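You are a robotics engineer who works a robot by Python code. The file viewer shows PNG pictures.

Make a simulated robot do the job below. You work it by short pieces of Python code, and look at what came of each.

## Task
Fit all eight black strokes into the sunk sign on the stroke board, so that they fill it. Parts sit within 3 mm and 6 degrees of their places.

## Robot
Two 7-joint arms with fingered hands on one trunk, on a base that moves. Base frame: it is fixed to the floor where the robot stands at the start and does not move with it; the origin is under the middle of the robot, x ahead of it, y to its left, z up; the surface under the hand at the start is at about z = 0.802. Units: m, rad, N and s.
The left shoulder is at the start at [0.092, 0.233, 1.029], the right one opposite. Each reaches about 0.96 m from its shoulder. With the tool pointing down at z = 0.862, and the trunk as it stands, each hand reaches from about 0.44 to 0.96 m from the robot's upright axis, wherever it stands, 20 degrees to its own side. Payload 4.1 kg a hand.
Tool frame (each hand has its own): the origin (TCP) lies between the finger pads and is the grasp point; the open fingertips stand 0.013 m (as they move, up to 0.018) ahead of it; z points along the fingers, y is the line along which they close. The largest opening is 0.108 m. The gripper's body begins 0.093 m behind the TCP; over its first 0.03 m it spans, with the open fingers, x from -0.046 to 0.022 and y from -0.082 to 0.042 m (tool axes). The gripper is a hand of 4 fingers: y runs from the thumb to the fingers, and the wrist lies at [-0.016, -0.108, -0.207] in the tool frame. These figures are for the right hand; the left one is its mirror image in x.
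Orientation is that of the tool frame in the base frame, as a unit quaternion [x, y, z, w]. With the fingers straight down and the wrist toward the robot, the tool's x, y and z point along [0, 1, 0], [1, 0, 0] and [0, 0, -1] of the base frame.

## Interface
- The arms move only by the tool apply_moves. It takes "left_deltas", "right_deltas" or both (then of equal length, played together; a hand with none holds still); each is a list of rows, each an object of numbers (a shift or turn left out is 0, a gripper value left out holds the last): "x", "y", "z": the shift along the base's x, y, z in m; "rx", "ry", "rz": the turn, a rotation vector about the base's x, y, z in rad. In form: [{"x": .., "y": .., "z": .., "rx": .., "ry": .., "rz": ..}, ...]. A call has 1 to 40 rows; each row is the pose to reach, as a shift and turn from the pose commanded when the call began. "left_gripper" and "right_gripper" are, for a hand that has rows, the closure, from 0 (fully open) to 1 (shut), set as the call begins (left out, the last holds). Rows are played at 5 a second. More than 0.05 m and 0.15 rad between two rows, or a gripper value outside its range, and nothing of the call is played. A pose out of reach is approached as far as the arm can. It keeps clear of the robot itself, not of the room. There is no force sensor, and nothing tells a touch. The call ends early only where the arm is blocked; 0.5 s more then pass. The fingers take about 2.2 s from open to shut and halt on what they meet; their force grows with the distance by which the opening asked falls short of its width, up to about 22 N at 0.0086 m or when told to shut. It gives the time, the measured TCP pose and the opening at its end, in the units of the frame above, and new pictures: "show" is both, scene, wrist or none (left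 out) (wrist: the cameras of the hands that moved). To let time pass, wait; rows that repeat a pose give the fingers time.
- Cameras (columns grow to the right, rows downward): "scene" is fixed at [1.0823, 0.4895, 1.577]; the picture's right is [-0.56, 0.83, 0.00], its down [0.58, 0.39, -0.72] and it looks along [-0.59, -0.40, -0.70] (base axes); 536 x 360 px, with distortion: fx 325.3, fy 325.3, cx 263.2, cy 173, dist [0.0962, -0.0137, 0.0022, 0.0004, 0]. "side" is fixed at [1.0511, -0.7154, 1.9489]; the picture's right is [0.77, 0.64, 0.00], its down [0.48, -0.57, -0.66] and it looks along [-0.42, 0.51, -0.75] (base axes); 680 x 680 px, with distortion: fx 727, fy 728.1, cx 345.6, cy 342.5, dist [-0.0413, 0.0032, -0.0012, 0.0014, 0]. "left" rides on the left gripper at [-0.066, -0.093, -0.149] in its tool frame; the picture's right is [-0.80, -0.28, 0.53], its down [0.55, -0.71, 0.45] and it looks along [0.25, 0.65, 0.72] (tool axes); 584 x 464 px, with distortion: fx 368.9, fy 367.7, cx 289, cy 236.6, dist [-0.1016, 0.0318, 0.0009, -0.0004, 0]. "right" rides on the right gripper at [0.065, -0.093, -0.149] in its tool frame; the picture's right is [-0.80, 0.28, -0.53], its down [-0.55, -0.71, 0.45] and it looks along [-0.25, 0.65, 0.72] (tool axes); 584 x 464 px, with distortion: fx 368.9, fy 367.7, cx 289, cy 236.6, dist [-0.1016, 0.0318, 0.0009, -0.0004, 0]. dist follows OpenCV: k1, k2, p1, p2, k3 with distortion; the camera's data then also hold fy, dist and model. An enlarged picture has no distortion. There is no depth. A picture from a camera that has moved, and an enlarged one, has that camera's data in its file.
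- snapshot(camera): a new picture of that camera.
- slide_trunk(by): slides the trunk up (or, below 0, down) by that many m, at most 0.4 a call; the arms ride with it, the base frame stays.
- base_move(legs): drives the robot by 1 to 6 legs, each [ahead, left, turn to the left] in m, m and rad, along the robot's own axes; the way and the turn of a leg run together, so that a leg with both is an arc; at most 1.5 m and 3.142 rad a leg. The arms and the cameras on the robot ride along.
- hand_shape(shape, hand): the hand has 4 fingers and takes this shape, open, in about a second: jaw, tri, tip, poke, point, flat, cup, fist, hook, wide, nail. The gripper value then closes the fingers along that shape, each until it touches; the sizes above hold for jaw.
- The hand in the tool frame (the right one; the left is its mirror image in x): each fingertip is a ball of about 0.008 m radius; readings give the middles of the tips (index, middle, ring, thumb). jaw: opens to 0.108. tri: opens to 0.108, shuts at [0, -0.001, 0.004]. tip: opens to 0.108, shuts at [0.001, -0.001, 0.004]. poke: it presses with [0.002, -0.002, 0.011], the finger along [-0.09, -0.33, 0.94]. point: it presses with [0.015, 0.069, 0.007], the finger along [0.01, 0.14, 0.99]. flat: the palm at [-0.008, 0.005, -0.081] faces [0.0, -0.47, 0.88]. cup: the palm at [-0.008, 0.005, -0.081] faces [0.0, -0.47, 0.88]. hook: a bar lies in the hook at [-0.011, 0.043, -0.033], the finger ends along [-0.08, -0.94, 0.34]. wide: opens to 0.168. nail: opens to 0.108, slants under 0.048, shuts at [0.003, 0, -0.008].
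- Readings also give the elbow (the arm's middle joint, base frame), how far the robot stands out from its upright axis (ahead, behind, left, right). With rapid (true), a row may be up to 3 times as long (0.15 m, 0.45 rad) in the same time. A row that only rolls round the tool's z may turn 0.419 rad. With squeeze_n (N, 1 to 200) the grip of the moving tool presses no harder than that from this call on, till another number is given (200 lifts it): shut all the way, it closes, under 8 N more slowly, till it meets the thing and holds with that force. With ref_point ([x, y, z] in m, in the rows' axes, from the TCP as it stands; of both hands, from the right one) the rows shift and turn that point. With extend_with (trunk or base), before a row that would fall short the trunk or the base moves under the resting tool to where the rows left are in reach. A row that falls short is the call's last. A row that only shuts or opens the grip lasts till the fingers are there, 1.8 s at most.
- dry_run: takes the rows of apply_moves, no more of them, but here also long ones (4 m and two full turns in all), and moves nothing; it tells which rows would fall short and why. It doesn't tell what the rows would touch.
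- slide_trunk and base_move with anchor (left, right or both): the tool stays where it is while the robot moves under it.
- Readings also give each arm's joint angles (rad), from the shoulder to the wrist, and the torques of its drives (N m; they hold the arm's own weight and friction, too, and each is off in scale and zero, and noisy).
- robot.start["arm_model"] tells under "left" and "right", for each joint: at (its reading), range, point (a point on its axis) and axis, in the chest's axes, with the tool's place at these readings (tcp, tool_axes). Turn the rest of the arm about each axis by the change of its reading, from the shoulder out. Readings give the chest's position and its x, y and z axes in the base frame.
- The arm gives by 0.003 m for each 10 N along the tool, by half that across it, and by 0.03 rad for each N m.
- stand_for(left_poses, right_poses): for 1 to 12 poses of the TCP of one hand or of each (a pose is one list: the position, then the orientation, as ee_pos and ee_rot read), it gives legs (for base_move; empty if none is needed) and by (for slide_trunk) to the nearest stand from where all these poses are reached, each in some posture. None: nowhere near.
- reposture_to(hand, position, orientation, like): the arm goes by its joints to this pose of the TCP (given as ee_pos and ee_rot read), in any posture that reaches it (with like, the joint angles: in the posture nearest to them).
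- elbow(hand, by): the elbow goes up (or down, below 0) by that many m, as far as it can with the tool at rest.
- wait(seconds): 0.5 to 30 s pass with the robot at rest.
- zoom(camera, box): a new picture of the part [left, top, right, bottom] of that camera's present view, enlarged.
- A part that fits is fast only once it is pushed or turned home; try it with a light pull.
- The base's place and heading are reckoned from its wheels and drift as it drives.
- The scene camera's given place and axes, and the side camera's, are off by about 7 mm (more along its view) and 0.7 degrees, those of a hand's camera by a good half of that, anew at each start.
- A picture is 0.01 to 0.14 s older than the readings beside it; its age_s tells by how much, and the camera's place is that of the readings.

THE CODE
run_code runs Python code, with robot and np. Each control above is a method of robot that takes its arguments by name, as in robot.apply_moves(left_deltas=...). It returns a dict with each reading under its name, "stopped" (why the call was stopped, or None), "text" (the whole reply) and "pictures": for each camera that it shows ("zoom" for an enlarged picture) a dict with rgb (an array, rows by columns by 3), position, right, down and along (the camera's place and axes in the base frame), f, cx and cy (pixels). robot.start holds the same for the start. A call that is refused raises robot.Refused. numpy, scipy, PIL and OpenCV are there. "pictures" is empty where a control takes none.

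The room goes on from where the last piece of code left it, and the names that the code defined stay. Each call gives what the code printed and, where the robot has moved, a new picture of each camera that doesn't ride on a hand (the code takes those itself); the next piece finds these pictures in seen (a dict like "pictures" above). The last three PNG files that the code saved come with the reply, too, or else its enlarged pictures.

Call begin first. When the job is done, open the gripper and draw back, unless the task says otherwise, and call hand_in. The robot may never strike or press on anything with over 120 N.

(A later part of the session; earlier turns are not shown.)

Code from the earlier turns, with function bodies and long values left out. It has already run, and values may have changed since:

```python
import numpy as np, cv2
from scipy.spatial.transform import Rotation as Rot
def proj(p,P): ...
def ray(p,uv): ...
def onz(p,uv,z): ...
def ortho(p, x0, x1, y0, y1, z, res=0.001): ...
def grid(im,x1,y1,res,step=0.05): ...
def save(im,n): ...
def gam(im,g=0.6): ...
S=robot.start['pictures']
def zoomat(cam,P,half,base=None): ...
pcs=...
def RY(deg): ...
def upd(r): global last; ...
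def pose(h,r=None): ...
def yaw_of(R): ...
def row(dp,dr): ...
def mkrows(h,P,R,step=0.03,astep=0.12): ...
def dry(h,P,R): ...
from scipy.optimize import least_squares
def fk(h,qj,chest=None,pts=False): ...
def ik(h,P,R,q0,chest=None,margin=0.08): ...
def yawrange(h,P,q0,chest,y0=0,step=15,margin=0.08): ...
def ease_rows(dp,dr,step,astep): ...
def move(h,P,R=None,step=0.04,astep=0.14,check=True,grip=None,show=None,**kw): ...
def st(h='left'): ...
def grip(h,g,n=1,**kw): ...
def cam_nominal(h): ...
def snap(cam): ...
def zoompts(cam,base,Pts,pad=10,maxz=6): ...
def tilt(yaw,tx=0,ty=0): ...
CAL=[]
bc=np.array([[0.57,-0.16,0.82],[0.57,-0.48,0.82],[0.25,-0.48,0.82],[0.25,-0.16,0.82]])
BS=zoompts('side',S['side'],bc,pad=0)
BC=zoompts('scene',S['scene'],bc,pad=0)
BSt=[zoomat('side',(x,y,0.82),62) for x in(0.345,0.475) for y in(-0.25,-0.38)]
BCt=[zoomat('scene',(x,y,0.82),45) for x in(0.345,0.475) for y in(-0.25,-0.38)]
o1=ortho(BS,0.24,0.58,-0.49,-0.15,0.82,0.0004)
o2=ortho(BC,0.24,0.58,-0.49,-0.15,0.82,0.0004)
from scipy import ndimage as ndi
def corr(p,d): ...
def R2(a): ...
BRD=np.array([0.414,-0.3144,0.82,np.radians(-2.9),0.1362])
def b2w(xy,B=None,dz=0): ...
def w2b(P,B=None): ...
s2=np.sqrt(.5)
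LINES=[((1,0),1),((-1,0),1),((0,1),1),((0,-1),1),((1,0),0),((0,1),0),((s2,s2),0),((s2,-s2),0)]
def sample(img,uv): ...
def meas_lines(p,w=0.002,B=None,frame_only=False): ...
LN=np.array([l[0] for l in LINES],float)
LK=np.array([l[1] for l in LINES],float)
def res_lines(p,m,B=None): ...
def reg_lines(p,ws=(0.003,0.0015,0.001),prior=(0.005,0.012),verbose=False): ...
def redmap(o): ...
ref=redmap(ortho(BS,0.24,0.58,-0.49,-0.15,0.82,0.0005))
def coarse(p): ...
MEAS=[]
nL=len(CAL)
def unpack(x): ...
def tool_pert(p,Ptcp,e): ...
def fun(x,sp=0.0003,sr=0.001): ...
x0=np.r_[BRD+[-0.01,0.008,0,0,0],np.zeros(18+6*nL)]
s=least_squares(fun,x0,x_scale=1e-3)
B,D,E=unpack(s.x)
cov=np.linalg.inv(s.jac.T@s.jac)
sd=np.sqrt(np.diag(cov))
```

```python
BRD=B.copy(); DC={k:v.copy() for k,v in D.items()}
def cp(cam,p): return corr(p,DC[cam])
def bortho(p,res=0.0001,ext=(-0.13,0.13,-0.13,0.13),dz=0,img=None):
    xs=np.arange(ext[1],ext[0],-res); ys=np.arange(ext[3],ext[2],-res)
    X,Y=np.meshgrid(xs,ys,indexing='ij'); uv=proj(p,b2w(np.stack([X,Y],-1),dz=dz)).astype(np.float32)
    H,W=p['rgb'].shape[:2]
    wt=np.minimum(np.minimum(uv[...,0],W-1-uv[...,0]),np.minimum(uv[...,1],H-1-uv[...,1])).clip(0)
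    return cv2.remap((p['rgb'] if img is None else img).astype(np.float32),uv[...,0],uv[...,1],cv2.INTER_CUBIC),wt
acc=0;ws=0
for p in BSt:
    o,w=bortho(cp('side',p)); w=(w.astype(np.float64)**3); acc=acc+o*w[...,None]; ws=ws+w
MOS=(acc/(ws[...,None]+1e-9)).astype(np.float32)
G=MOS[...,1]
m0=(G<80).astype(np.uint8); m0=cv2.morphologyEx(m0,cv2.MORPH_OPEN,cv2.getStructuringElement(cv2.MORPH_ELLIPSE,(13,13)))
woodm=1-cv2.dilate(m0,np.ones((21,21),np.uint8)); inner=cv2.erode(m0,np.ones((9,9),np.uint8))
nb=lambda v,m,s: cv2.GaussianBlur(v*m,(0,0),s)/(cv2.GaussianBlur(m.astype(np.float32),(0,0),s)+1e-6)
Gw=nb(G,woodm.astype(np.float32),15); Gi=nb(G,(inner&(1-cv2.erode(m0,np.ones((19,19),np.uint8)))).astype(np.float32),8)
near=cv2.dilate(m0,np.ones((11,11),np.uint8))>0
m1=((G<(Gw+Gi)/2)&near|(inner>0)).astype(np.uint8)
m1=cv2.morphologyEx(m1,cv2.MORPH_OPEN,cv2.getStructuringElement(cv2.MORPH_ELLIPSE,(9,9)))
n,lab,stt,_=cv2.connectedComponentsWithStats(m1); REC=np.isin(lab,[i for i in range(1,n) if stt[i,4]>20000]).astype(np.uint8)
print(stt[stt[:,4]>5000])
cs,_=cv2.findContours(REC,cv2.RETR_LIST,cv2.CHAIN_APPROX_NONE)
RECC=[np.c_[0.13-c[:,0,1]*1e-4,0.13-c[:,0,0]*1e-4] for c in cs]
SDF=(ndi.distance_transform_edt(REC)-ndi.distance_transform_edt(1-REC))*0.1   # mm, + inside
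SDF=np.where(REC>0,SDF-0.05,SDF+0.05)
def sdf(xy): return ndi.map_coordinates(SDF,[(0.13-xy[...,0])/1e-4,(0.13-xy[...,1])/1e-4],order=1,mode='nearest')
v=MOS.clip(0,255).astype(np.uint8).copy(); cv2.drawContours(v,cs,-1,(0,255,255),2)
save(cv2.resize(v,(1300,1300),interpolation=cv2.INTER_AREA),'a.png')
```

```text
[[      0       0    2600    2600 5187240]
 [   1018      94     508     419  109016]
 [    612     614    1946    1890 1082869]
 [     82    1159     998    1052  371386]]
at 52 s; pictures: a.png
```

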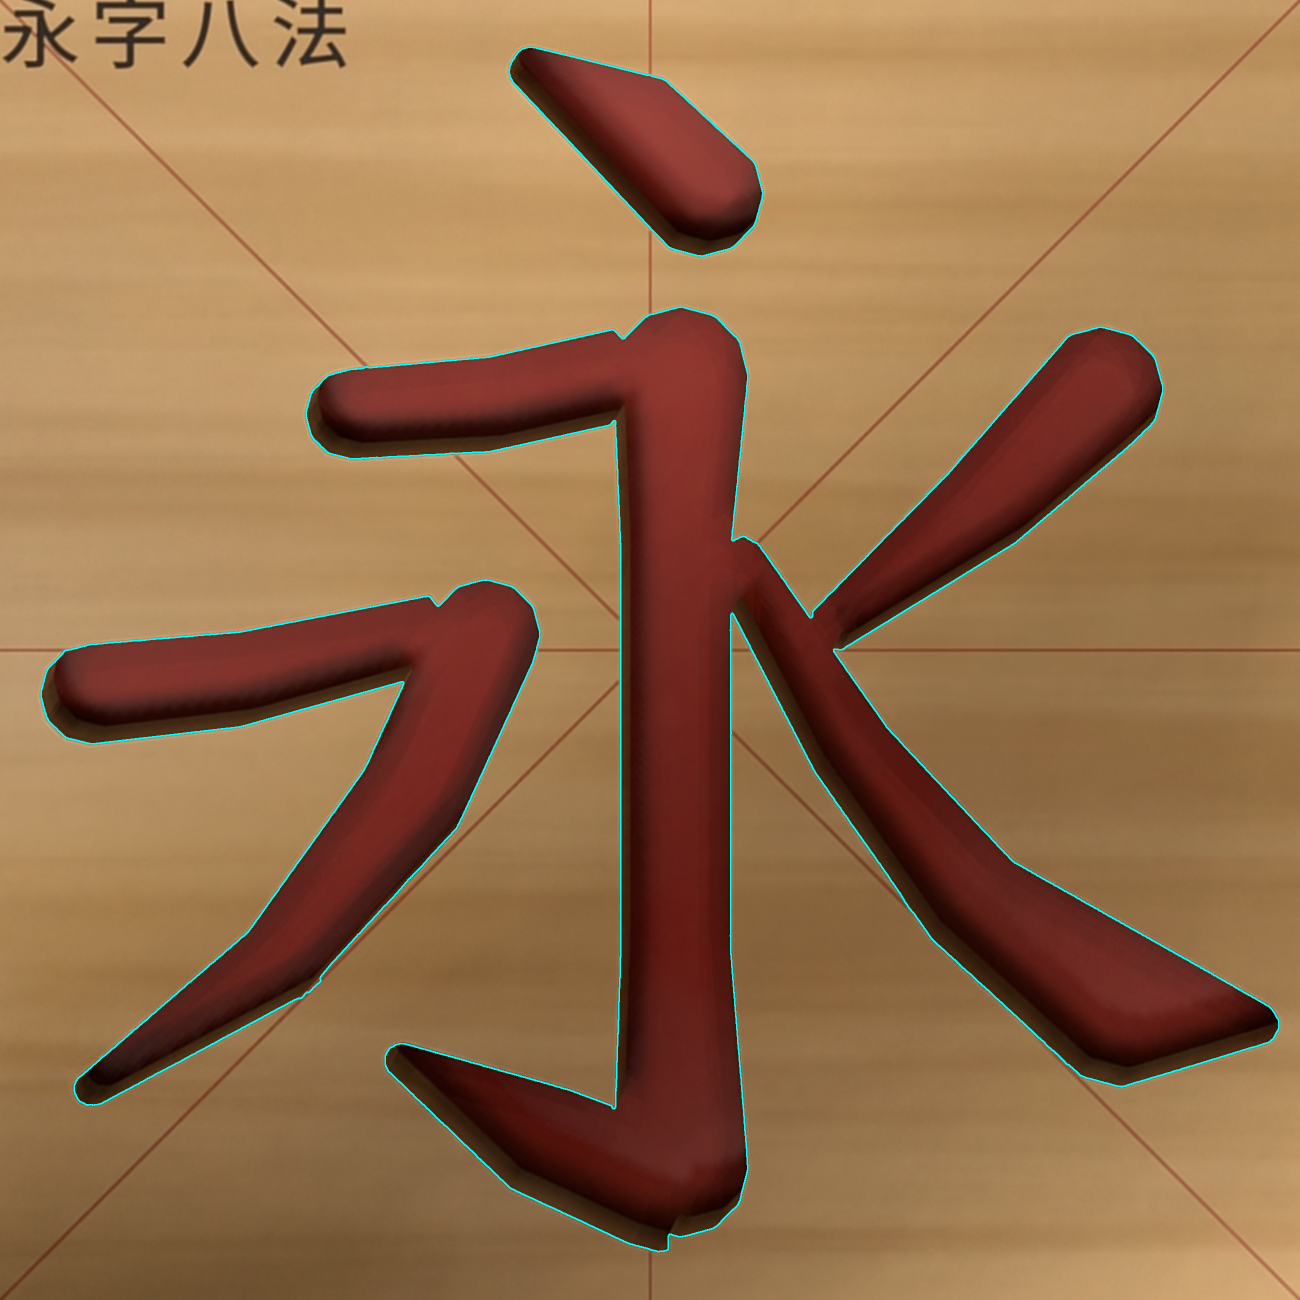

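```python
def hview(P,yaw,off=(-0.05,0.04,0.10),rad=0.06,h='left'):
    R=RY(yaw); move(h,np.array(P)-R.apply(off),R); upd(robot.wait(seconds=0.5))
    return hzoom(P,rad,h)
def hzoom(P,rad,h='left'):
    b=snap(h); pts=np.array(P)+rad*np.array([[np.cos(a),np.sin(a),0] for a in np.arange(0,6.28,0.5)])
    z=zoompts(h,cp(h,b),pts,pad=0); z['tcp']=pose(h); z['cam']=h
    return z
def fzoom(cam,P,rad):
    pts=np.array(P)+rad*np.array([[np.cos(a),np.sin(a),0] for a in np.arange(0,6.28,0.5)])
    z=zoompts(cam,cp(cam,S[cam]),pts,pad=0); z['cam']=cam; return z
def C(p): return cp(p['cam'],p)
def tile(ims,n=3,w=600):
    ims=[cv2.resize(i,(w,int(round(w*i.shape[0]/i.shape[1]))),interpolation=cv2.INTER_AREA if i.shape[1]>w else cv2.INTER_CUBIC) for i in ims]
    rows=[]
    for k in range(0,len(ims),n):
        rr=ims[k:k+n]; H=max(i.shape[0] for i in rr)
        rr=[np.pad(i,((0,H-i.shape[0]),(0,0),(0,0))) for i in rr]
        r=np.hstack(rr); rows.append(np.pad(r,((0,0),(0,n*w-r.shape[1]),(0,0))))
    return np.vstack(rows)
V={k:[] for k in pcs}
PF=[0.45,-0.065,0.815]
V['F']+=[fzoom('side',PF,0.08)]
for y in(-60,-150): V['F'].append(hview(PF,y,rad=0.075)); st()
move('left',[0.45,0.0,0.93],RY(-60))
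V['F'].append(hview(PF,20,rad=0.075)); st()
V['F']+=[fzoom('scene',PF,0.08)]
save(tile([v['rgb'] for v in V['F']]),'a.png')
save(tile([grid(ortho(C(v),0.38,0.53,-0.14,0.02,0.814,0.00025),0.53,0.02,0.00025,0.02) for v in V['F']],3,640),'b.png')
```

```text
left [ 0.4742 -0.0059  0.9163] yaw -60.20 tilt(-0.33,-0.09) w 0.0366 q [ 1.43  0.92 -1.02  2.41  1.32 -1.2   0.81] elb [0.4158, 0.432, 1.0603] chest [0.0025, -0.0013, 1.0079] t 53.9
left [ 0.509  -0.0876  0.9132] yaw -149.75 tilt(-0.31,-0.08) w 0.0366 q [ 1.52  0.44 -0.9   1.57  2.17 -1.65 -1.06] elb [0.477, 0.2607, 1.0376] chest [0.0036, -0.0028, 1.0077] t 58.0
Traceback (most recent call last):
  File "code15", line 26, in <module>
    V['F'].append(hview(PF,20,rad=0.075)); st()
                  ~~~~~^^^^^^^^^^^^^^^^^
  File "code15", line 3, in hview
    R=RY(yaw); move(h,np.array(P)-R.apply(off),R); upd(robot.wait(seconds=0.5))
               ~~~~^^^^^^^^^^^^^^^^^^^^^^^^^^^^^^
  File "code7", line 13, in move
    raise RuntimeError(d['text'])
RuntimeError: left hand would fall short: row 9, 10, 11, 12, 13, 14, 15 (row 9: joint 1, 3, 4 at its end (1 is at the shoulder); short by 0.004 m and 0.07 rad; another posture of the arm reaches the last pose; with extend_with the robot looks for a place from which the rows are in reach)
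left fingertips at the last pose, as now bent (base frame): [[0.422, -0.033, 0.909], [0.417, -0.014, 0.91], [0.378, -0.01, 0.974], [0.369, -0.04, 0.911]]
at 62 s; pictures: scene, side, 113_zoom.png, 118_zoom.png, 123_zoom.png
```

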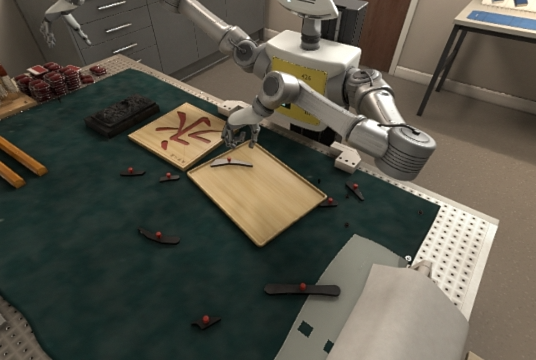

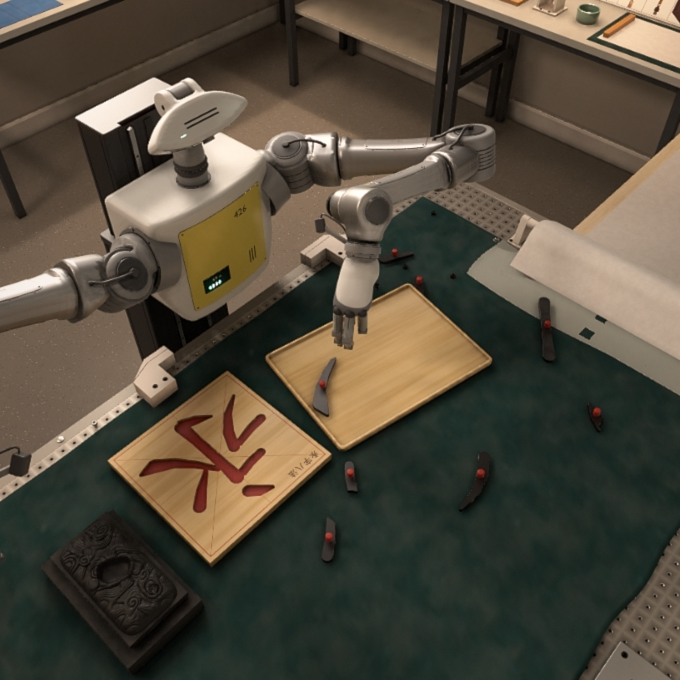

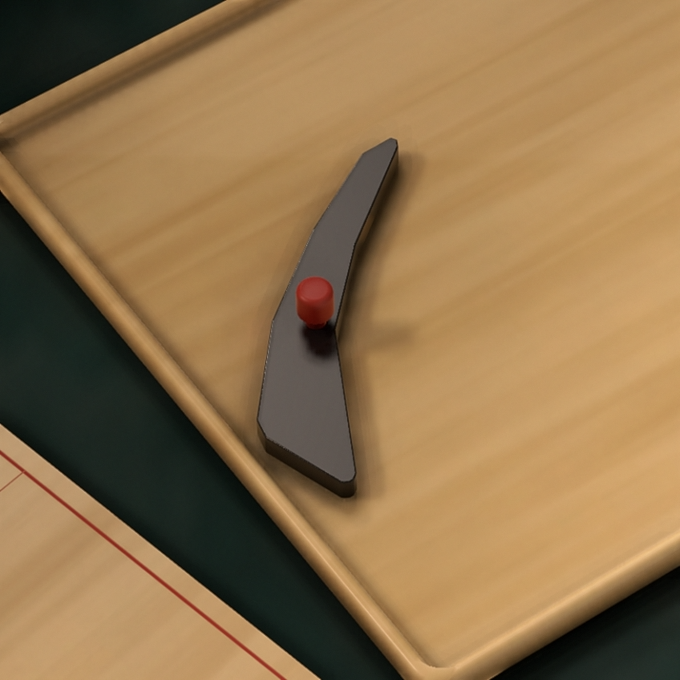

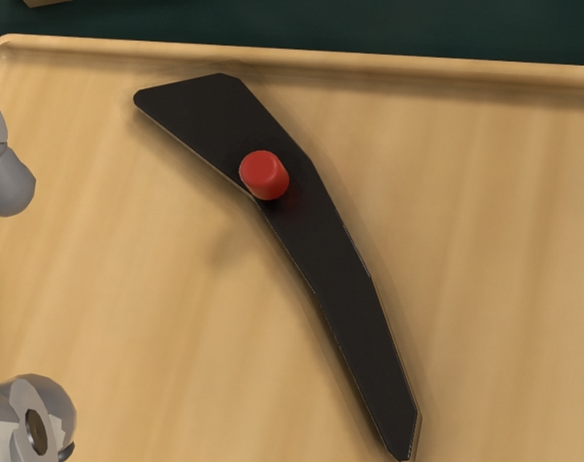

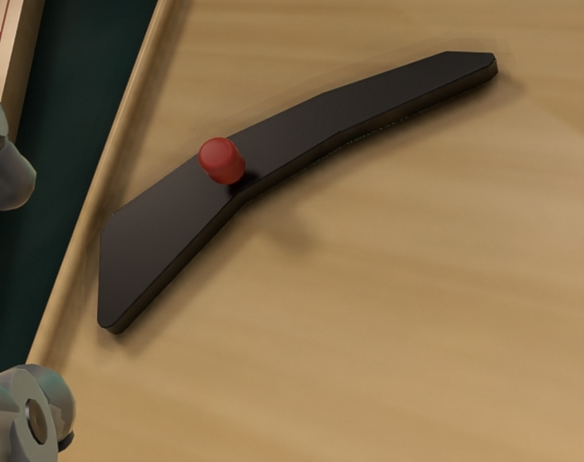

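```python
V['F'].append(fzoom('scene',PF,0.08))
POL=[]
v=MOS.clip(0,255).astype(np.uint8).copy(); v=cv2.resize(v,(1560,1560),interpolation=cv2.INTER_AREA)
for ci,c in enumerate(cs):
    a=cv2.approxPolyDP(c,2.2,True)[:,0]; POL.append(np.c_[130-a[:,1]*0.1,130-a[:,0]*0.1])
    for i,p in enumerate(a):
        q=tuple((p*0.6).astype(int).tolist()); cv2.circle(v,q,2,(0,255,255),-1); cv2.putText(v,str(i),(q[0]+3,q[1]-3),0,0.42,(255,255,255),1,cv2.LINE_AA)
    print(ci,[(i,round(float(x),1),round(float(y),1)) for i,(x,y) in enumerate(POL[-1])])
save(v,'a.png')
save(tile([grid(ortho(C(v),0.38,0.53,-0.14,0.02,0.814,0.00025),0.53,0.02,0.00025,0.02) for v in V['F']],2,640),'b.png')
```

```text
0 [(0, 12.4, 27.1), (1, 14.0, 32.1), (2, 14.0, 33.7), (3, 12.7, 38.3), (4, 8.8, 42.4), (5, 10.7, 44.0), (6, 10.8, 44.8), (7, 3.6, 82.1), (8, 1.2, 111.9), (9, -0.1, 117.2), (10, -3.6, 120.4), (11, -8.0, 121.8), (12, -9.6, 121.8), (13, -13.5, 120.7), (14, -17.5, 116.8), (15, -18.7, 112.1), (16, -15.4, 82.3), (17, -6.4, 50.2), (18, -6.5, 49.3), (19, -24.1, 57.3), (20, -56.1, 80.2), (21, -85.8, 114.6), (22, -87.0, 115.2), (23, -88.2, 115.2), (24, -90.3, 114.0), (25, -91.0, 112.6), (26, -90.7, 109.8), (27, -70.3, 71.9), (28, -69.6, 69.8), (29, -66.4, 66.0), (30, -65.3, 65.9), (31, -62.8, 63.9), (32, -35.6, 38.7), (33, -2.6, 23.5), (34, 2.4, 22.1), (35, 3.9, 22.1), (36, 8.1, 23.2), (37, 9.0, 23.7)]
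1 [(0, 63.0, -96.3), (1, 64.5, -91.0), (2, 64.6, -89.6), (3, 63.3, -84.7), (4, 62.6, -83.4), (5, 35.5, -59.8), (6, 7.9, -32.6), (7, 6.5, -32.2), (8, 7.2, -31.4), (9, 21.4, -21.5), (10, 22.8, -18.7), (11, 21.9, -16.7), (12, 22.1, -16.3), (13, 55.4, -19.5), (14, 62.1, -17.6), (15, 66.6, -13.2), (16, 67.1, -12.2), (17, 68.6, -6.7), (18, 68.6, -5.6), (19, 67.1, 0.2), (20, 62.3, 5.3), (21, 64.0, 7.2), (22, 64.1, 7.9), (23, 58.6, 32.2), (24, 56.5, 55.7), (25, 56.7, 56.8), (26, 56.3, 57.7), (27, 56.2, 59.9), (28, 54.9, 64.5), (29, 51.9, 67.5), (30, 47.8, 68.8), (31, 46.6, 68.8), (32, 42.8, 67.7), (33, 39.4, 64.3), (34, 38.3, 60.2), (35, 39.7, 31.9), (36, 44.9, 8.4), (37, 45.9, 7.3), (38, 45.7, 6.9), (39, 21.3, 5.9), (40, -61.3, 5.9), (41, -91.3, 6.9), (42, -91.7, 7.4), (43, -91.0, 7.9), (44, -87.8, 16.6), (45, -78.7, 49.1), (46, -78.8, 50.6), (47, -79.5, 52.0), (48, -81.1, 53.0), (49, -82.9, 53.0), (50, -84.2, 52.4), (51, -107.6, 28.0), (52, -118.3, 5.2), (53, -120.3, -1.5), (54, -120.0, -3.5), (55, -117.2, -3.6), (56, -116.8, -3.9), (57, -117.3, -6.4), (58, -115.4, -13.0), (59, -111.0, -17.5), (60, -110.0, -18.0), (61, -104.0, -19.5), (62, -60.8, -16.1), (63, 4.0, -16.0), (64, 7.0, -16.1), (65, 7.4, -16.4), (66, -24.5, -33.0), (67, -57.5, -56.1), (68, -85.1, -86.1), (69, -87.3, -94.4), (70, -78.6, -123.3), (71, -77.6, -124.7), (72, -75.7, -125.7), (73, -74.0, -125.7), (74, -71.1, -123.6), (75, -42.3, -72.6), (76, -15.3, -47.2), (77, -0.2, -36.7), (78, 0.2, -36.8), (79, 0.3, -38.8), (80, 21.5, -73.1), (81, 39.5, -94.3), (82, 45.1, -100.2), (83, 46.4, -101.1), (84, 51.5, -102.5), (85, 53.0, -102.5), (86, 58.6, -100.8)]
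2 [(0, 119.4, 26.6), (1, 116.8, 28.1), (2, 115.3, 28.2), (3, 113.6, 27.5), (4, 80.6, -3.7), (5, 78.8, -10.5), (6, 80.4, -16.2), (7, 84.8, -20.7), (8, 91.0, -22.5), (9, 97.4, -20.9), (10, 113.9, -3.2), (11, 115.1, 0.2), (12, 120.5, 22.8), (13, 120.5, 24.9)]
at 62 s; pictures: a.png, b.png
```

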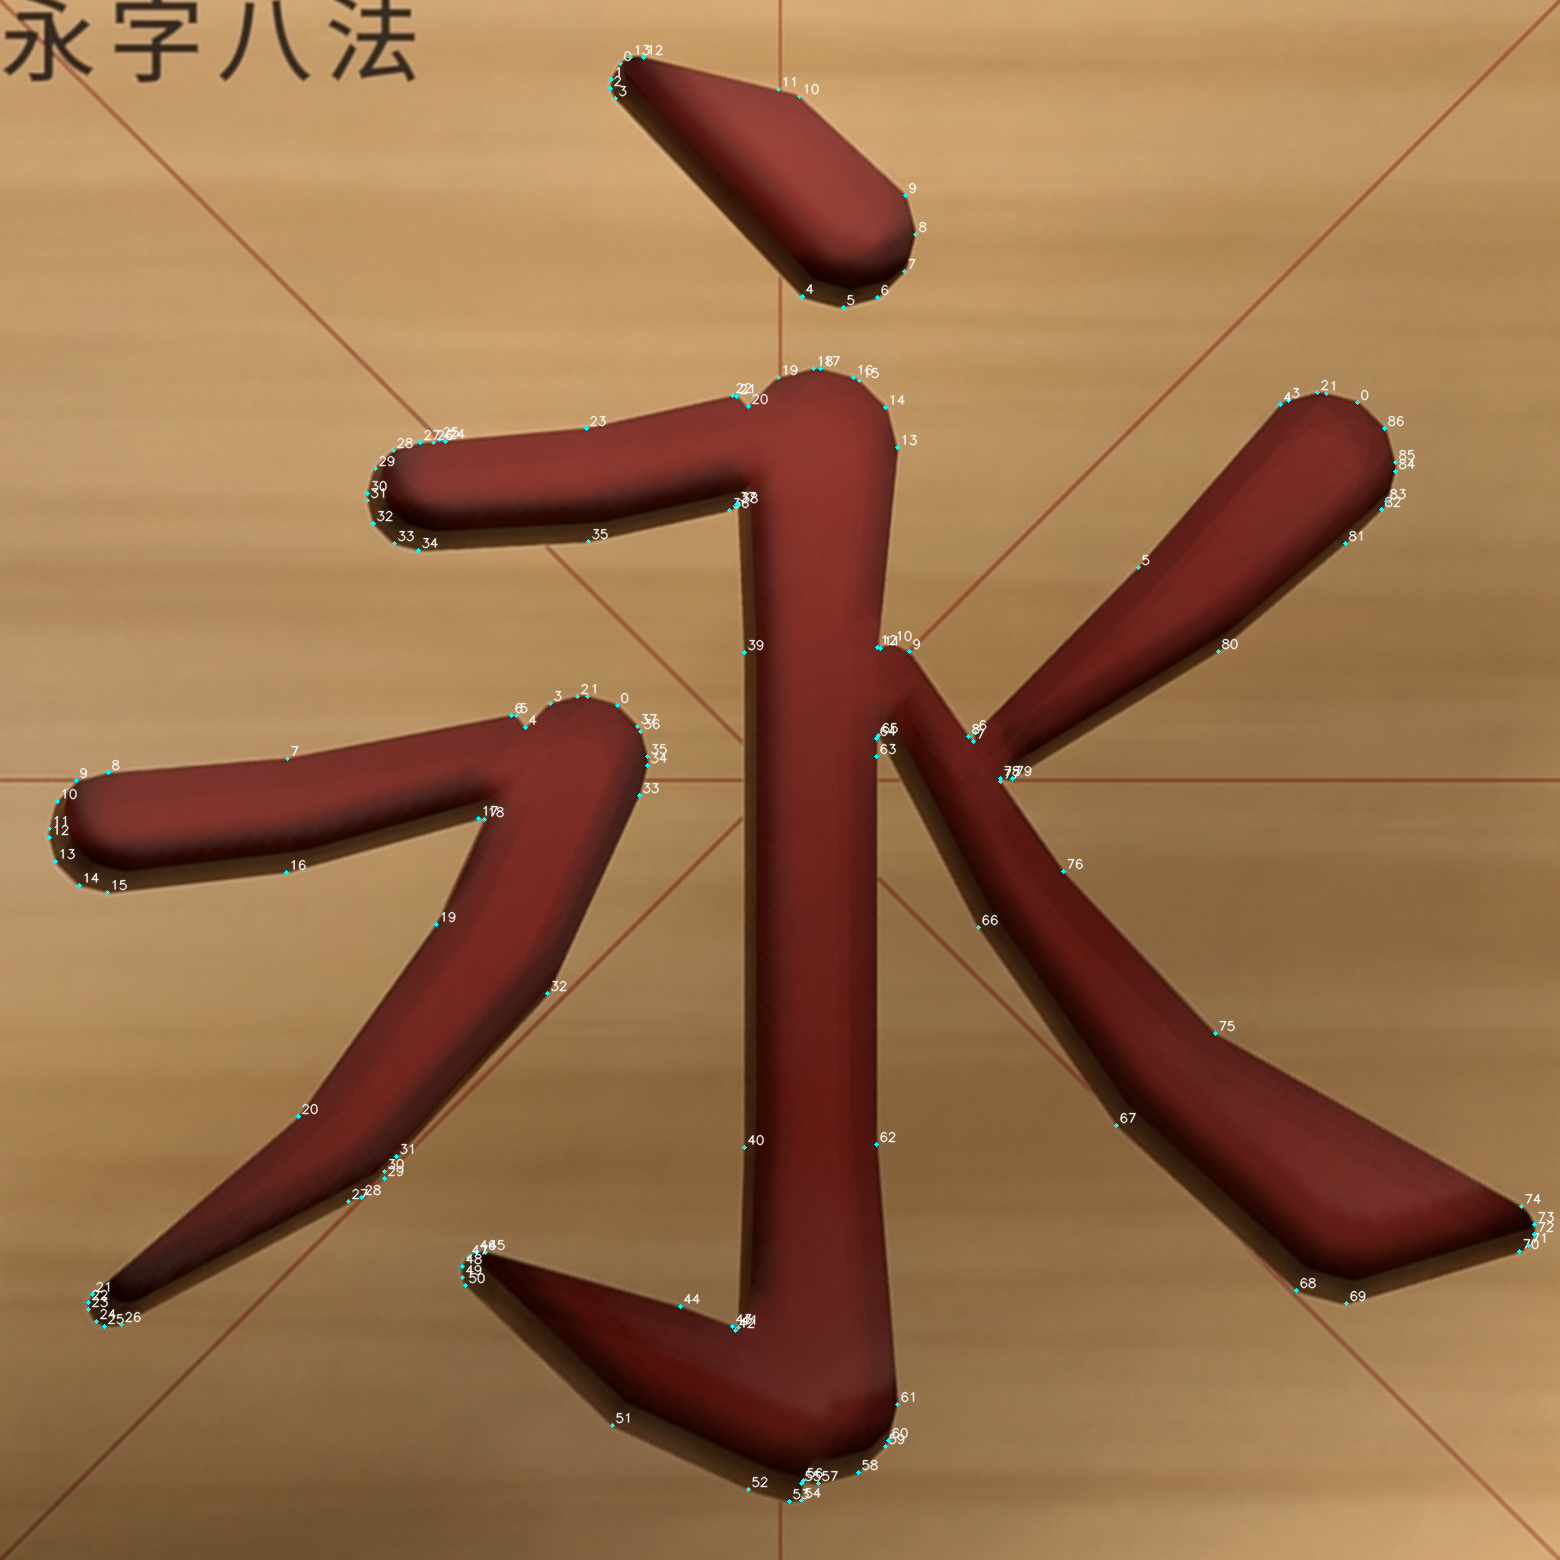

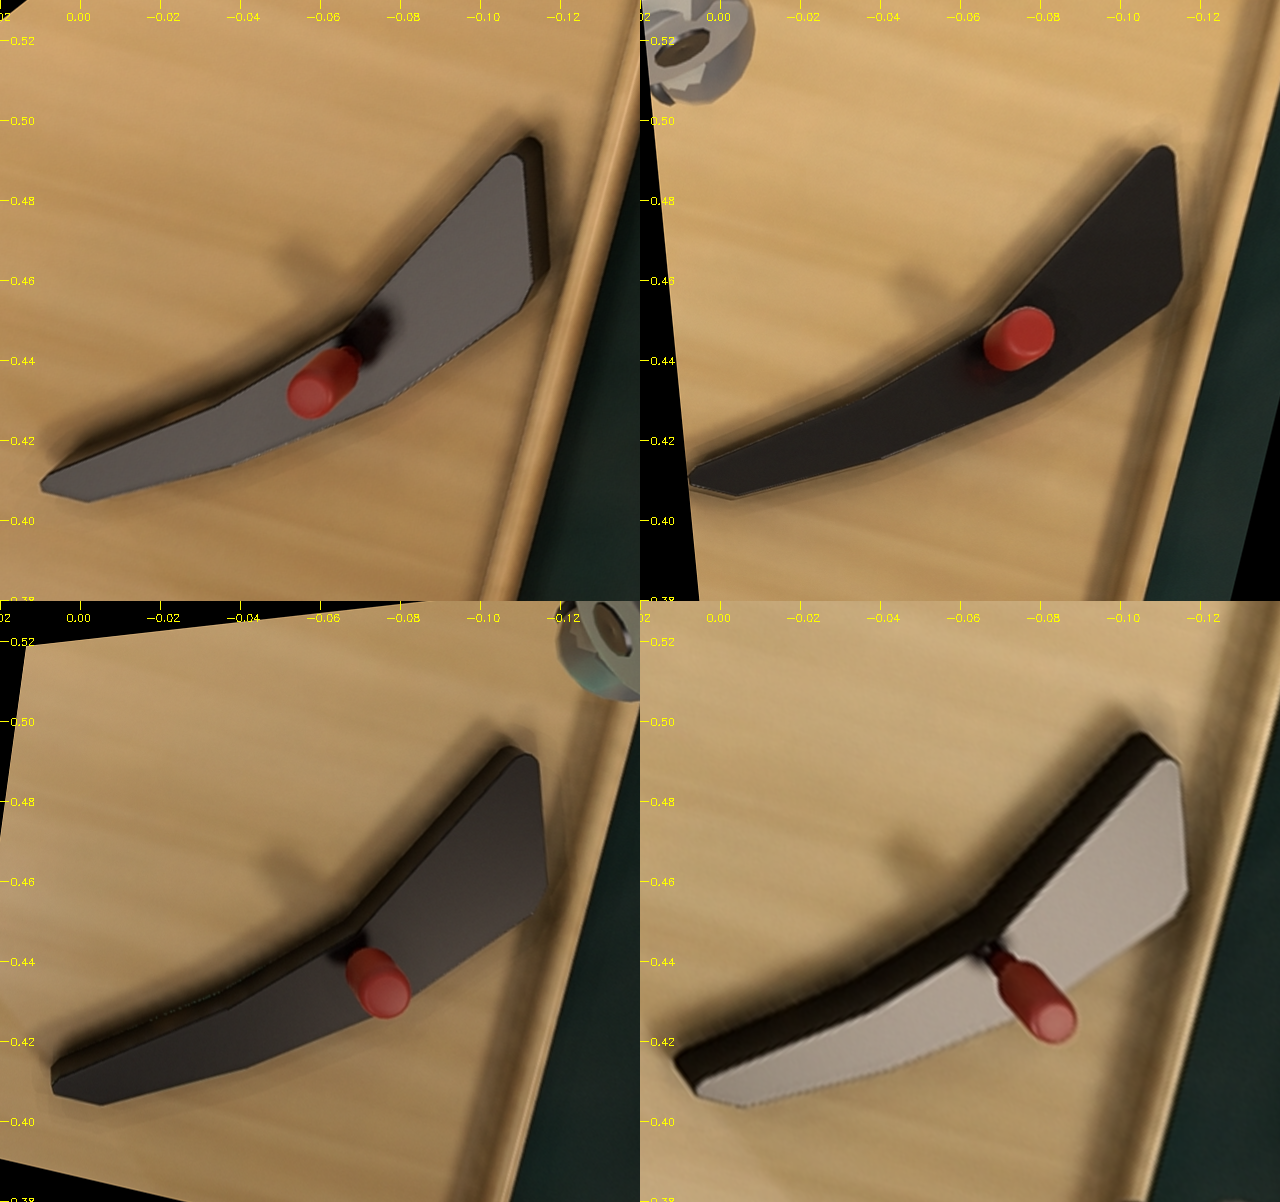

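```python
P0,P1,P2=POL
def mk(lst):
    # items: (xy, sure flag for the edge that begins here)
    v=np.array([a for a,_ in lst],float)/1000; f=np.array([b for _,b in lst],bool); return v,f
S_=lambda P,idx:[(P[i],1) for i in idx]
J_=lambda *pts:[(np.array(p),0) for p in pts]
RP={}
RP['G']=mk(S_(P2,range(14)))
RP['C']=mk(S_(P0,[0,1,2,3])+J_(P0[4])+S_(P0,[18,19,20,21,22,23,24,25,26])+[((-67.5,66.9),1)]+S_(P0,[32,33,34,35,36,37]))
RP['E']=mk(S_(P0,range(6,17))+J_(P0[17],(-7.2,48.0),(8.8,41.0),(10.7,43.2)))
RP['D']=mk(S_(P1,[22,23,27,28,29,30,31,32,33,34,35])+J_(P1[36],(45.4,6.0),(55.4,6.3),(62.3,4.5),(64,6.5)))
RP['A']=mk(S_(P1,range(12,20))+J_(P1[20],(55.4,7.2))+S_(P1,[38,39,40])+J_(P1[41],(-104,7.4),(-110.7,5.6),(-115.5,0.7))+S_(P1,[56,57,58,59,60,61,62])+J_(P1[64],(21,-16.1)))
RP['B']=mk(S_(P1,[43,44,45,46,47,48,49,50,51,52,53])+J_(P1[54],(-116,-3.0),(-114.8,0.2),(-110.3,4.8),(-104,6.4),(-91.3,6.0)))
RP['F']=mk(S_(P1,[8,9])+J_(P1[10],(21.5,-15.6),(8.5,-15.6))+S_(P1,range(65,77))+J_(P1[77]))
RP['H']=mk(S_(P1,[0,1,2,3,4,5])+J_(P1[6],(6,-31),(-0.6,-35.6))+S_(P1,[79,80,82,83,84,85,86]))
def normals(v):
    e=np.roll(v,-1,0)-v; L=np.linalg.norm(e,axis=1); t=e/L[:,None]
    A=np.sum(v[:,0]*np.roll(v[:,1],-1)-v[:,1]*np.roll(v[:,0],-1)); s=np.sign(A)
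    return t,np.c_[t[:,1],-t[:,0]]*s,L
def samples(k,c,step=0.001,sure=True):
    v,f=RP[k]; t,n,L=normals(v); Ps=[];Ns=[]
    for i in range(len(v)):
        if sure and not f[i]: continue
        m=0.0006
        if L[i]<2*m+0.0002: 
            ss=np.array([L[i]/2])
        else: ss=np.linspace(m,L[i]-m,max(1,int(L[i]/step)))
        Ps.append(v[i]+ss[:,None]*t[i]-c*n[i]); Ns.append(np.tile(n[i],(len(ss),1)))
    Ps=np.vstack(Ps);Ns=np.vstack(Ns)
    cv=(v*1e4).astype(np.float32).reshape(-1,1,2)
    dd=np.array([cv2.pointPolygonTest(cv,(float(a*1e4),float(b*1e4)),True) for a,b in Ps])/1e4
    ok=dd>c-0.00008
    return Ps[ok],Ns[ok]
def centroid(k):
    v=RP[k][0]; w=np.roll(v,-1,0); cr=v[:,0]*w[:,1]-v[:,1]*w[:,0]; return ((v+w)*cr[:,None]).sum(0)/(3*cr.sum())
KN={k:centroid(k) for k in RP}; ORG={k:KN[k].copy() for k in RP}
print({k:(KN[k]*1000).round(1) for k in KN})
# pose of a stroke: x=[X,Y,Z (top face at ORG), yaw, tiltx, tilty]
def PR(x): return (Rot.from_rotvec([x[4],x[5],0])*Rot.from_rotvec([0,0,x[3]])).as_matrix()
def m2w(k,x,xy,z=0):
    xy=np.asarray(xy)-ORG[k]; p=np.concatenate([xy,np.broadcast_to(np.asarray(z,float)[...,None],xy.shape[:-1]+(1,))],-1)
    return p@PR(x).T+x[:3]
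CL=0.001; TH=0.008
def edges(k,x,p,w,top_inner=False,c=None,th=None,mask=None,minc=12):
    c=CL if c is None else c; th=TH if th is None else th
    Ps,Ns=samples(k,c); Rm=PR(x); Nw=np.c_[Ns,np.zeros(len(Ns))]@Rm.T
    vd=p['position']-m2w(k,x,Ps); vd/=np.linalg.norm(vd,axis=1,keepdims=True)
    fac=(vd*Nw).sum(1)
    lev=np.where(fac>0,-1.,0.)
    idx=np.arange(len(Ps))
    if top_inner:
        j=np.where(fac>0.25)[0]; idx=np.r_[idx,j]; lev=np.r_[lev,np.zeros(len(j))]
    Ps,Ns=Ps[idx],Ns[idx]; Ts=np.c_[-Ns[:,1],Ns[:,0]]
    inner=(fac[idx]>0)&(lev==0)
    mmpx=np.linalg.norm(p['position']-x[:3])/p['f']; dstep=min(0.0001,mmpx/2); pad=int(max(3*mmpx,0.0006)/dstep)
    nn=int(w/dstep); ds=np.arange(-nn-pad,nn+pad+1)*dstep; al=np.linspace(-0.0004,0.0004,3)
    XY=Ps[:,None,None,:]+al[None,:,None,None]*Ts[:,None,None,:]+ds[None,None,:,None]*Ns[:,None,None,:]
    uv=proj(p,m2w(k,x,XY,np.broadcast_to((lev*th)[:,None,None],XY.shape[:-1])))
    H,W=p['rgb'].shape[:2]; inside=((uv[...,0]>1)&(uv[...,0]<W-2)&(uv[...,1]>1)&(uv[...,1]<H-2)).all((1,2))
    v=sample(p['rgb'].astype(np.float32),uv).mean(1)
    sg=max(0.8*mmpx,0.00012)/dstep
    g3=ndi.gaussian_filter1d(v,sg,axis=1,order=1)*sg*2.5
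    chrom=g3-g3.mean(-1,keepdims=True)
    g=np.sqrt((g3**2).sum(-1)+6*(chrom**2).sum(-1))
    out=[]
    for i in np.where(inside)[0]:
        gi=g[i]*np.exp(-0.5*(ds/(1.2*w))**2)
        j=pad+np.argmax(gi[pad:-pad])
        if j<=pad or j>=len(ds)-pad-1 or g[i,j]<minc: continue
        ci=v[i,j-pad]; co=v[i,j+pad]
        if ci[0]>1.9*ci[1]+10: continue
        if not inner[i]:
            gray=lambda c:abs(c[0]-c[2])<0.2*c.max()+4 and c[1]<c[0]+4
            if gray(co) and co.max()>45 and not(co.min()>120 and ci.max()<90): continue
            if ci[0]-ci[2]>45 or ci[1]>ci[0]+6: continue
        a,b,cc=g[i,j-1:j+2]; o=np.clip(0.5*(a-cc)/(a-2*b+cc-1e-9),-1,1); off=ds[j]+o*dstep
        P=m2w(k,x,Ps[i]+off*Ns[i],lev[i]*th); u=proj(p,P)
        if mask is not None and mask[int(u[1]),int(u[0])]: continue
        out.append([*(Ps[i]+c*Ns[i]),*Ns[i],lev[i],*u,*ray(p,u),g[i,j]])
    return np.array(out).reshape(-1,11)
def eres(k,x,p,e,c=None,th=None):
    c=CL if c is None else c; th=TH if th is None else th
    Rm=PR(x); o=(p['position']-x[:3])@Rm; d=e[:,7:10]@Rm
    t=(e[:,4]*th-o[2])/d[:,2]; xy=o[:2]+d[:,:2]*t[:,None]+ORG[k]
    return (((xy-e[:,:2])*e[:,2:4]).sum(1)+c)*1000
def fit(k,x,ps,free=(0,1,3),ws=(0.003,0.0015,0.0008,0.0006),prior=None,verbose=True,**kw):
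    x=np.array(x,float); free=list(free); xp=x.copy()
    for w in ws:
        E=[edges(k,x,p,w,**kw) for p in ps]
        def f(z):
            y=x.copy(); y[free]=z
            r=[eres(k,y,p,e) for p,e in zip(ps,E)]
            return np.concatenate(r)/0.15
        def f2(z):
            r=f(z); fs=max(1.5,w*1000*1.2)
            r=np.sign(r)*fs*np.sqrt(np.log1p((r/fs)**2))
            pr=(z-xp[free])/(np.array(prior)[free] if prior is not None else 1.0)
            return np.r_[r,pr*3]
        s=least_squares(f2,x[free],x_scale=1e-3); x[free]=s.x
    rs=[eres(k,x,p,e) for p,e in zip(ps,E)]
    if verbose: print(k,'xyz',(x[:3]*1000).round(2),'yaw/tilt',np.degrees(x[3:]).round(2),'n',[int((np.abs(r)<0.3).sum()) for r in rs],'of',len(samples(k,CL)[0]),'mad',[round(float(np.median(np.abs(r))),2) if len(r) else None for r in rs])
    return x,E
def draw(k,x,p,e=None,sc=1.5,g=0.7,extra=None):
    im=cv2.resize(gam(p['rgb'],g),None,fx=sc,fy=sc,interpolation=cv2.INTER_CUBIC); Ps,Ns=samples(k,CL,0.001,False)
    def dot(uv,col,r=1):
        for u in np.atleast_2d(uv):
            if np.abs(u).max()<5000: cv2.circle(im,(int(round(((u[0]+.5)*sc-.5)*16)),int(round(((u[1]+.5)*sc-.5)*16))),int(r*16),col,-1,cv2.LINE_AA,4)
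    dot(proj(p,m2w(k,x,Ps)),(0,255,255),0.7); dot(proj(p,m2w(k,x,Ps,-TH)),(255,0,255),0.6)
    if e is not None: dot(e[:,5:7],(255,255,0),0.7)
    dot(proj(p,m2w(k,x,KN[k],KH)),(0,255,0),2)
    if extra is not None: dot(proj(p,extra),(255,255,255),0.6)
    return im
KH=0.020
def init2(k,a_model,b_model,a_w,b_w,z):
    am,bm=np.array(a_model)/1000,np.array(b_model)/1000; aw,bw=np.array(a_w),np.array(b_w)
    yaw=np.arctan2(*(bw-aw)[::-1])-np.arctan2(*(bm-am)[::-1]); c=(aw+bw)/2+R2(yaw)@(ORG[k]-(am+bm)/2)
    return np.array([c[0],c[1],z,(yaw+np.pi)%(2*np.pi)-np.pi,0,0])
xF=init2('F',(21,-18),(-75,-124.5),(0.409,0.006),(0.492,-0.112),0.814)
ps=[C(v) for v in V['F']]; XS=[];ES=[]
for p in ps:
    x,E=fit('F',xF,[p],ws=(0.004,0.003,0.002,0.0015),top_inner=True); XS.append(x); ES.append(E[0])
    s=least_squares(lambda z:eres('F',np.r_[z[:2],x[2],z[2],0,0],p,E[0],z[3],z[4]),[x[0],x[1],x[3],CL,TH],loss='cauchy',f_scale=0.15,x_scale=1e-3); print('   c,th',s.x[3:]*1000,np.median(np.abs(s.fun)))
save(tile([draw('F',x,p,e) for x,p,e in zip(XS,ps,ES)],2,860),'a.png')
```

```text
{'G': array([100.5,   0.5]), 'C': array([-37.3,  58.6]), 'E': array([-4.6, 83.2]), 'D': array([49.8, 35.9]), 'A': array([-24.6,  -5.5]), 'B': array([-97.5,  23.8]), 'F': array([-45. , -67.3]), 'H': array([ 33.9, -70.8])}
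F xyz [441.85 -66.86 814.  ] yaw/tilt [77.3  0.   0. ] n [188] of 293 mad [0.27]
   c,th [0.8129 9.056 ] 0.07480870620401703
F xyz [443.89 -69.22 814.  ] yaw/tilt [76.71  0.    0.  ] n [214] of 293 mad [0.11]
   c,th [0.5933 1.0482] 0.02799644507452809
F xyz [442.32 -70.64 814.  ] yaw/tilt [77.38  0.    0.  ] n [158] of 293 mad [0.47]
   c,th [0.7759 9.3733] 0.03453402619647578
F xyz [441.31 -70.45 814.  ] yaw/tilt [77.13  0.    0.  ] n [250] of 293 mad [0.12]
   c,th [0.9957 8.8294] 0.05135474299559169
at 62 s; pictures: a.png
```

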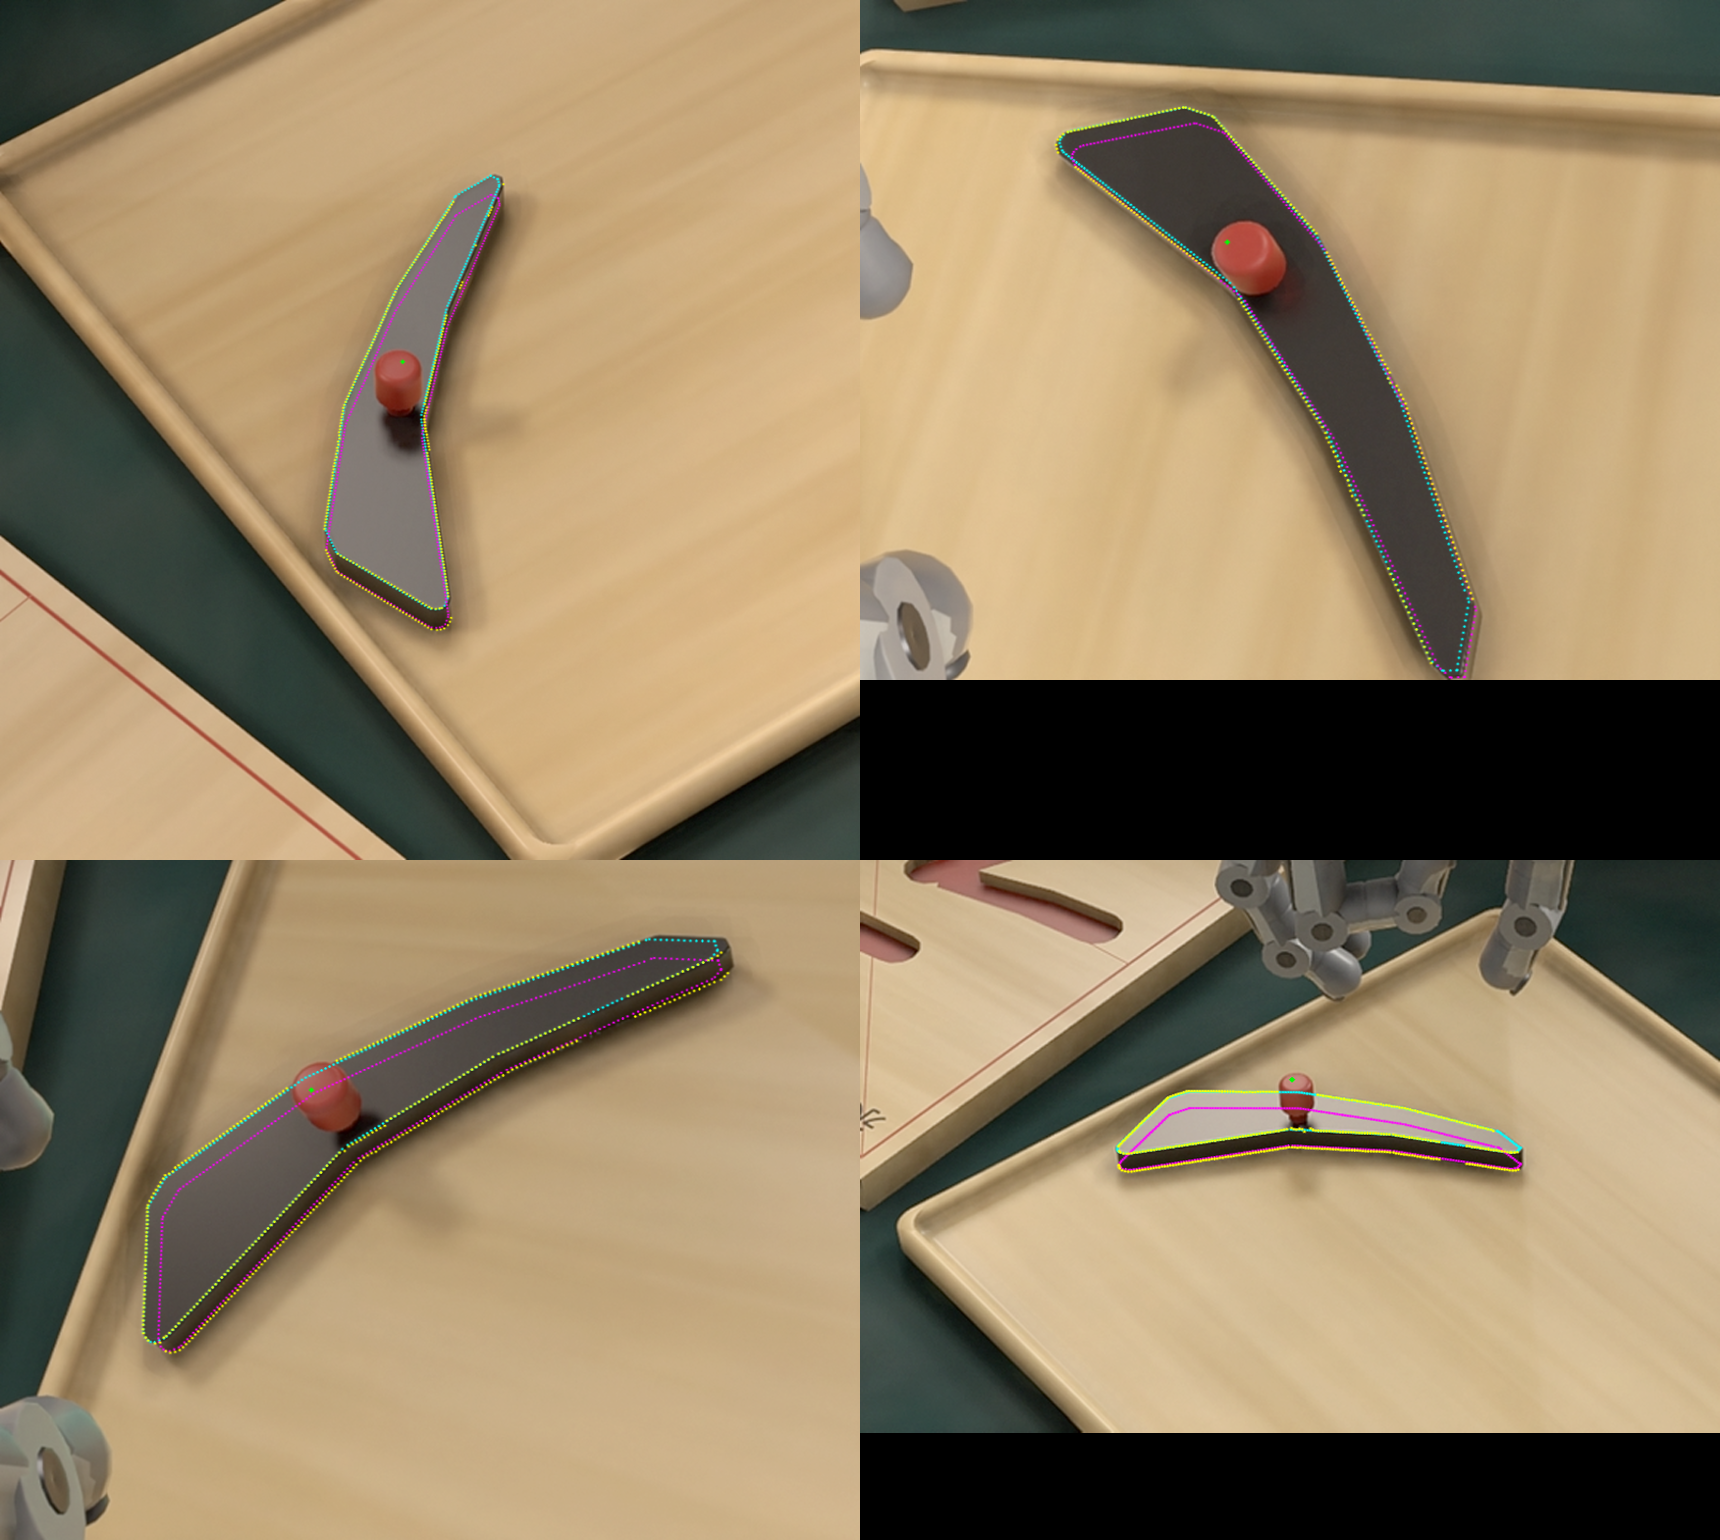

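```python
CL=0.0009;TH=0.009
x=np.array([0.4430,-0.069,0.8165,np.radians(77.2),0,0]); XS=[];ES=[]
for p in ps:
    y,E=fit('F',x,[p],ws=(0.002,0.0015,0.001,0.0006),top_inner=True); XS.append(y); ES.append(E[0])
def f(z):
    r=[eres('F',np.r_[z[:2]+z[6+3*i:8+3*i],z[2],z[3]+z[8+3*i],0,0],p,e,z[4],z[5])/0.15 for i,(p,e) in enumerate(zip(ps,ES))]
    return np.r_[np.concatenate(r),(z[6:].reshape(-1,3)/[0.0007,0.0007,0.002]).ravel()]
s=least_squares(f,np.r_[x[:4],CL,TH,np.zeros(12)],loss='soft_l1',x_scale=1e-3); print(s.x[:6]*1000,s.x[6:].reshape(-1,3)*1000)
def knobpts(r,h0,h1,rr):
    a=np.linspace(0,2*np.pi,72,endpoint=False); out=[]
    for b in np.linspace(0,np.pi/2,6):
        for z in(h1-rr+rr*np.sin(b),h0+rr-rr*np.sin(b)):
            rad=r-rr+rr*np.cos(b); out.append(np.c_[rad*np.cos(a),rad*np.sin(a),np.full(72,z)])
    return np.vstack(out)
def knobblob(p,P):
    im=p['rgb'].astype(np.float32); rd=im[...,0]-1.45*im[...,1]; 
    m=((rd>12)&(im[...,0]>45)&(im[...,2]>0.7*im[...,1])).astype(np.uint8); u=proj(p,P); 
    px=p['f']/np.linalg.norm(p['position']-P)*0.001
    ks=int(px*2.5)|1; m=cv2.morphologyEx(m,cv2.MORPH_CLOSE,np.ones((3,3),np.uint8)); m=cv2.morphologyEx(m,cv2.MORPH_OPEN,cv2.getStructuringElement(cv2.MORPH_ELLIPSE,(ks,ks)))
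    n,lab,stt,cen=cv2.connectedComponentsWithStats(m)
    c=[i for i in range(1,n) if stt[i,4]>40*px*px]
    i=min(c,key=lambda i:np.linalg.norm(cen[i]-u)); yy,xx=np.nonzero(lab==i)
    return cv2.convexHull(np.c_[xx,yy].astype(np.float32))[:,0],px
def knobres(p,hull,px,Pbase,shape,Rm=np.eye(3)):
    uv=proj(p,knobpts(*shape)@Rm.T+Pbase); up=proj(p,Pbase+Rm@[0,0,0.02])-proj(p,Pbase+Rm@[0,0,0.01]); a0=np.arctan2(up[1],up[0])
    a=a0+np.radians(np.arange(-135,136,15)); Dv=np.c_[np.cos(a),np.sin(a)]
    return ((hull@Dv.T).max(0)+0.3-(uv@Dv.T).max(0))/px
HB=[knobblob(p,m2w('F',y,KN['F'],0.014)) for p,y in zip(ps,XS)]
def f(z): return np.concatenate([knobres(p,*hb,m2w('F',y,z[:2]),z[2:]) for p,hb,y in zip(ps,HB,XS)])
s=least_squares(f,np.r_[KN['F'],0.0065,0.005,0.019,0.002],x_scale=1e-3,loss='soft_l1',f_scale=0.2); print(s.x*1000,np.std(s.fun))
KS=s.x[2:].copy(); KN['F']=s.x[:2].copy(); KH=KS[2]
save(tile([draw('F',x,p,e,extra=knobpts(*KS)[::3]+m2w('F',x,KN['F'])) for x,p,e in zip(XS,ps,ES)],2,860),'a.png')
```

```text
F xyz [442.98 -67.72 816.5 ] yaw/tilt [76.98  0.    0.  ] n [278] of 293 mad [0.08]
F xyz [442.98 -67.51 816.5 ] yaw/tilt [76.44  0.    0.  ] n [220] of 293 mad [0.15]
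F xyz [442.88 -69.22 816.5 ] yaw/tilt [77.15  0.    0.  ] n [399] of 293 mad [0.06]
F xyz [443.09 -68.52 816.5 ] yaw/tilt [77.09  0.    0.  ] n [401] of 293 mad [0.12]
[ 443.1958  -68.0974  816.9962 1344.4329    0.944     8.8694] [[  0.0978   0.0248  -0.2807]
 [ -0.3763   0.8454 -10.3334]
 [ -0.1054  -0.875    1.788 ]
 [  0.3871  -0.0173   1.0199]]
[-45.9999 -65.8144   6.0777  14.3922  16.7347   1.4836] 0.36015857052855954
at 62 s; pictures: a.png
```

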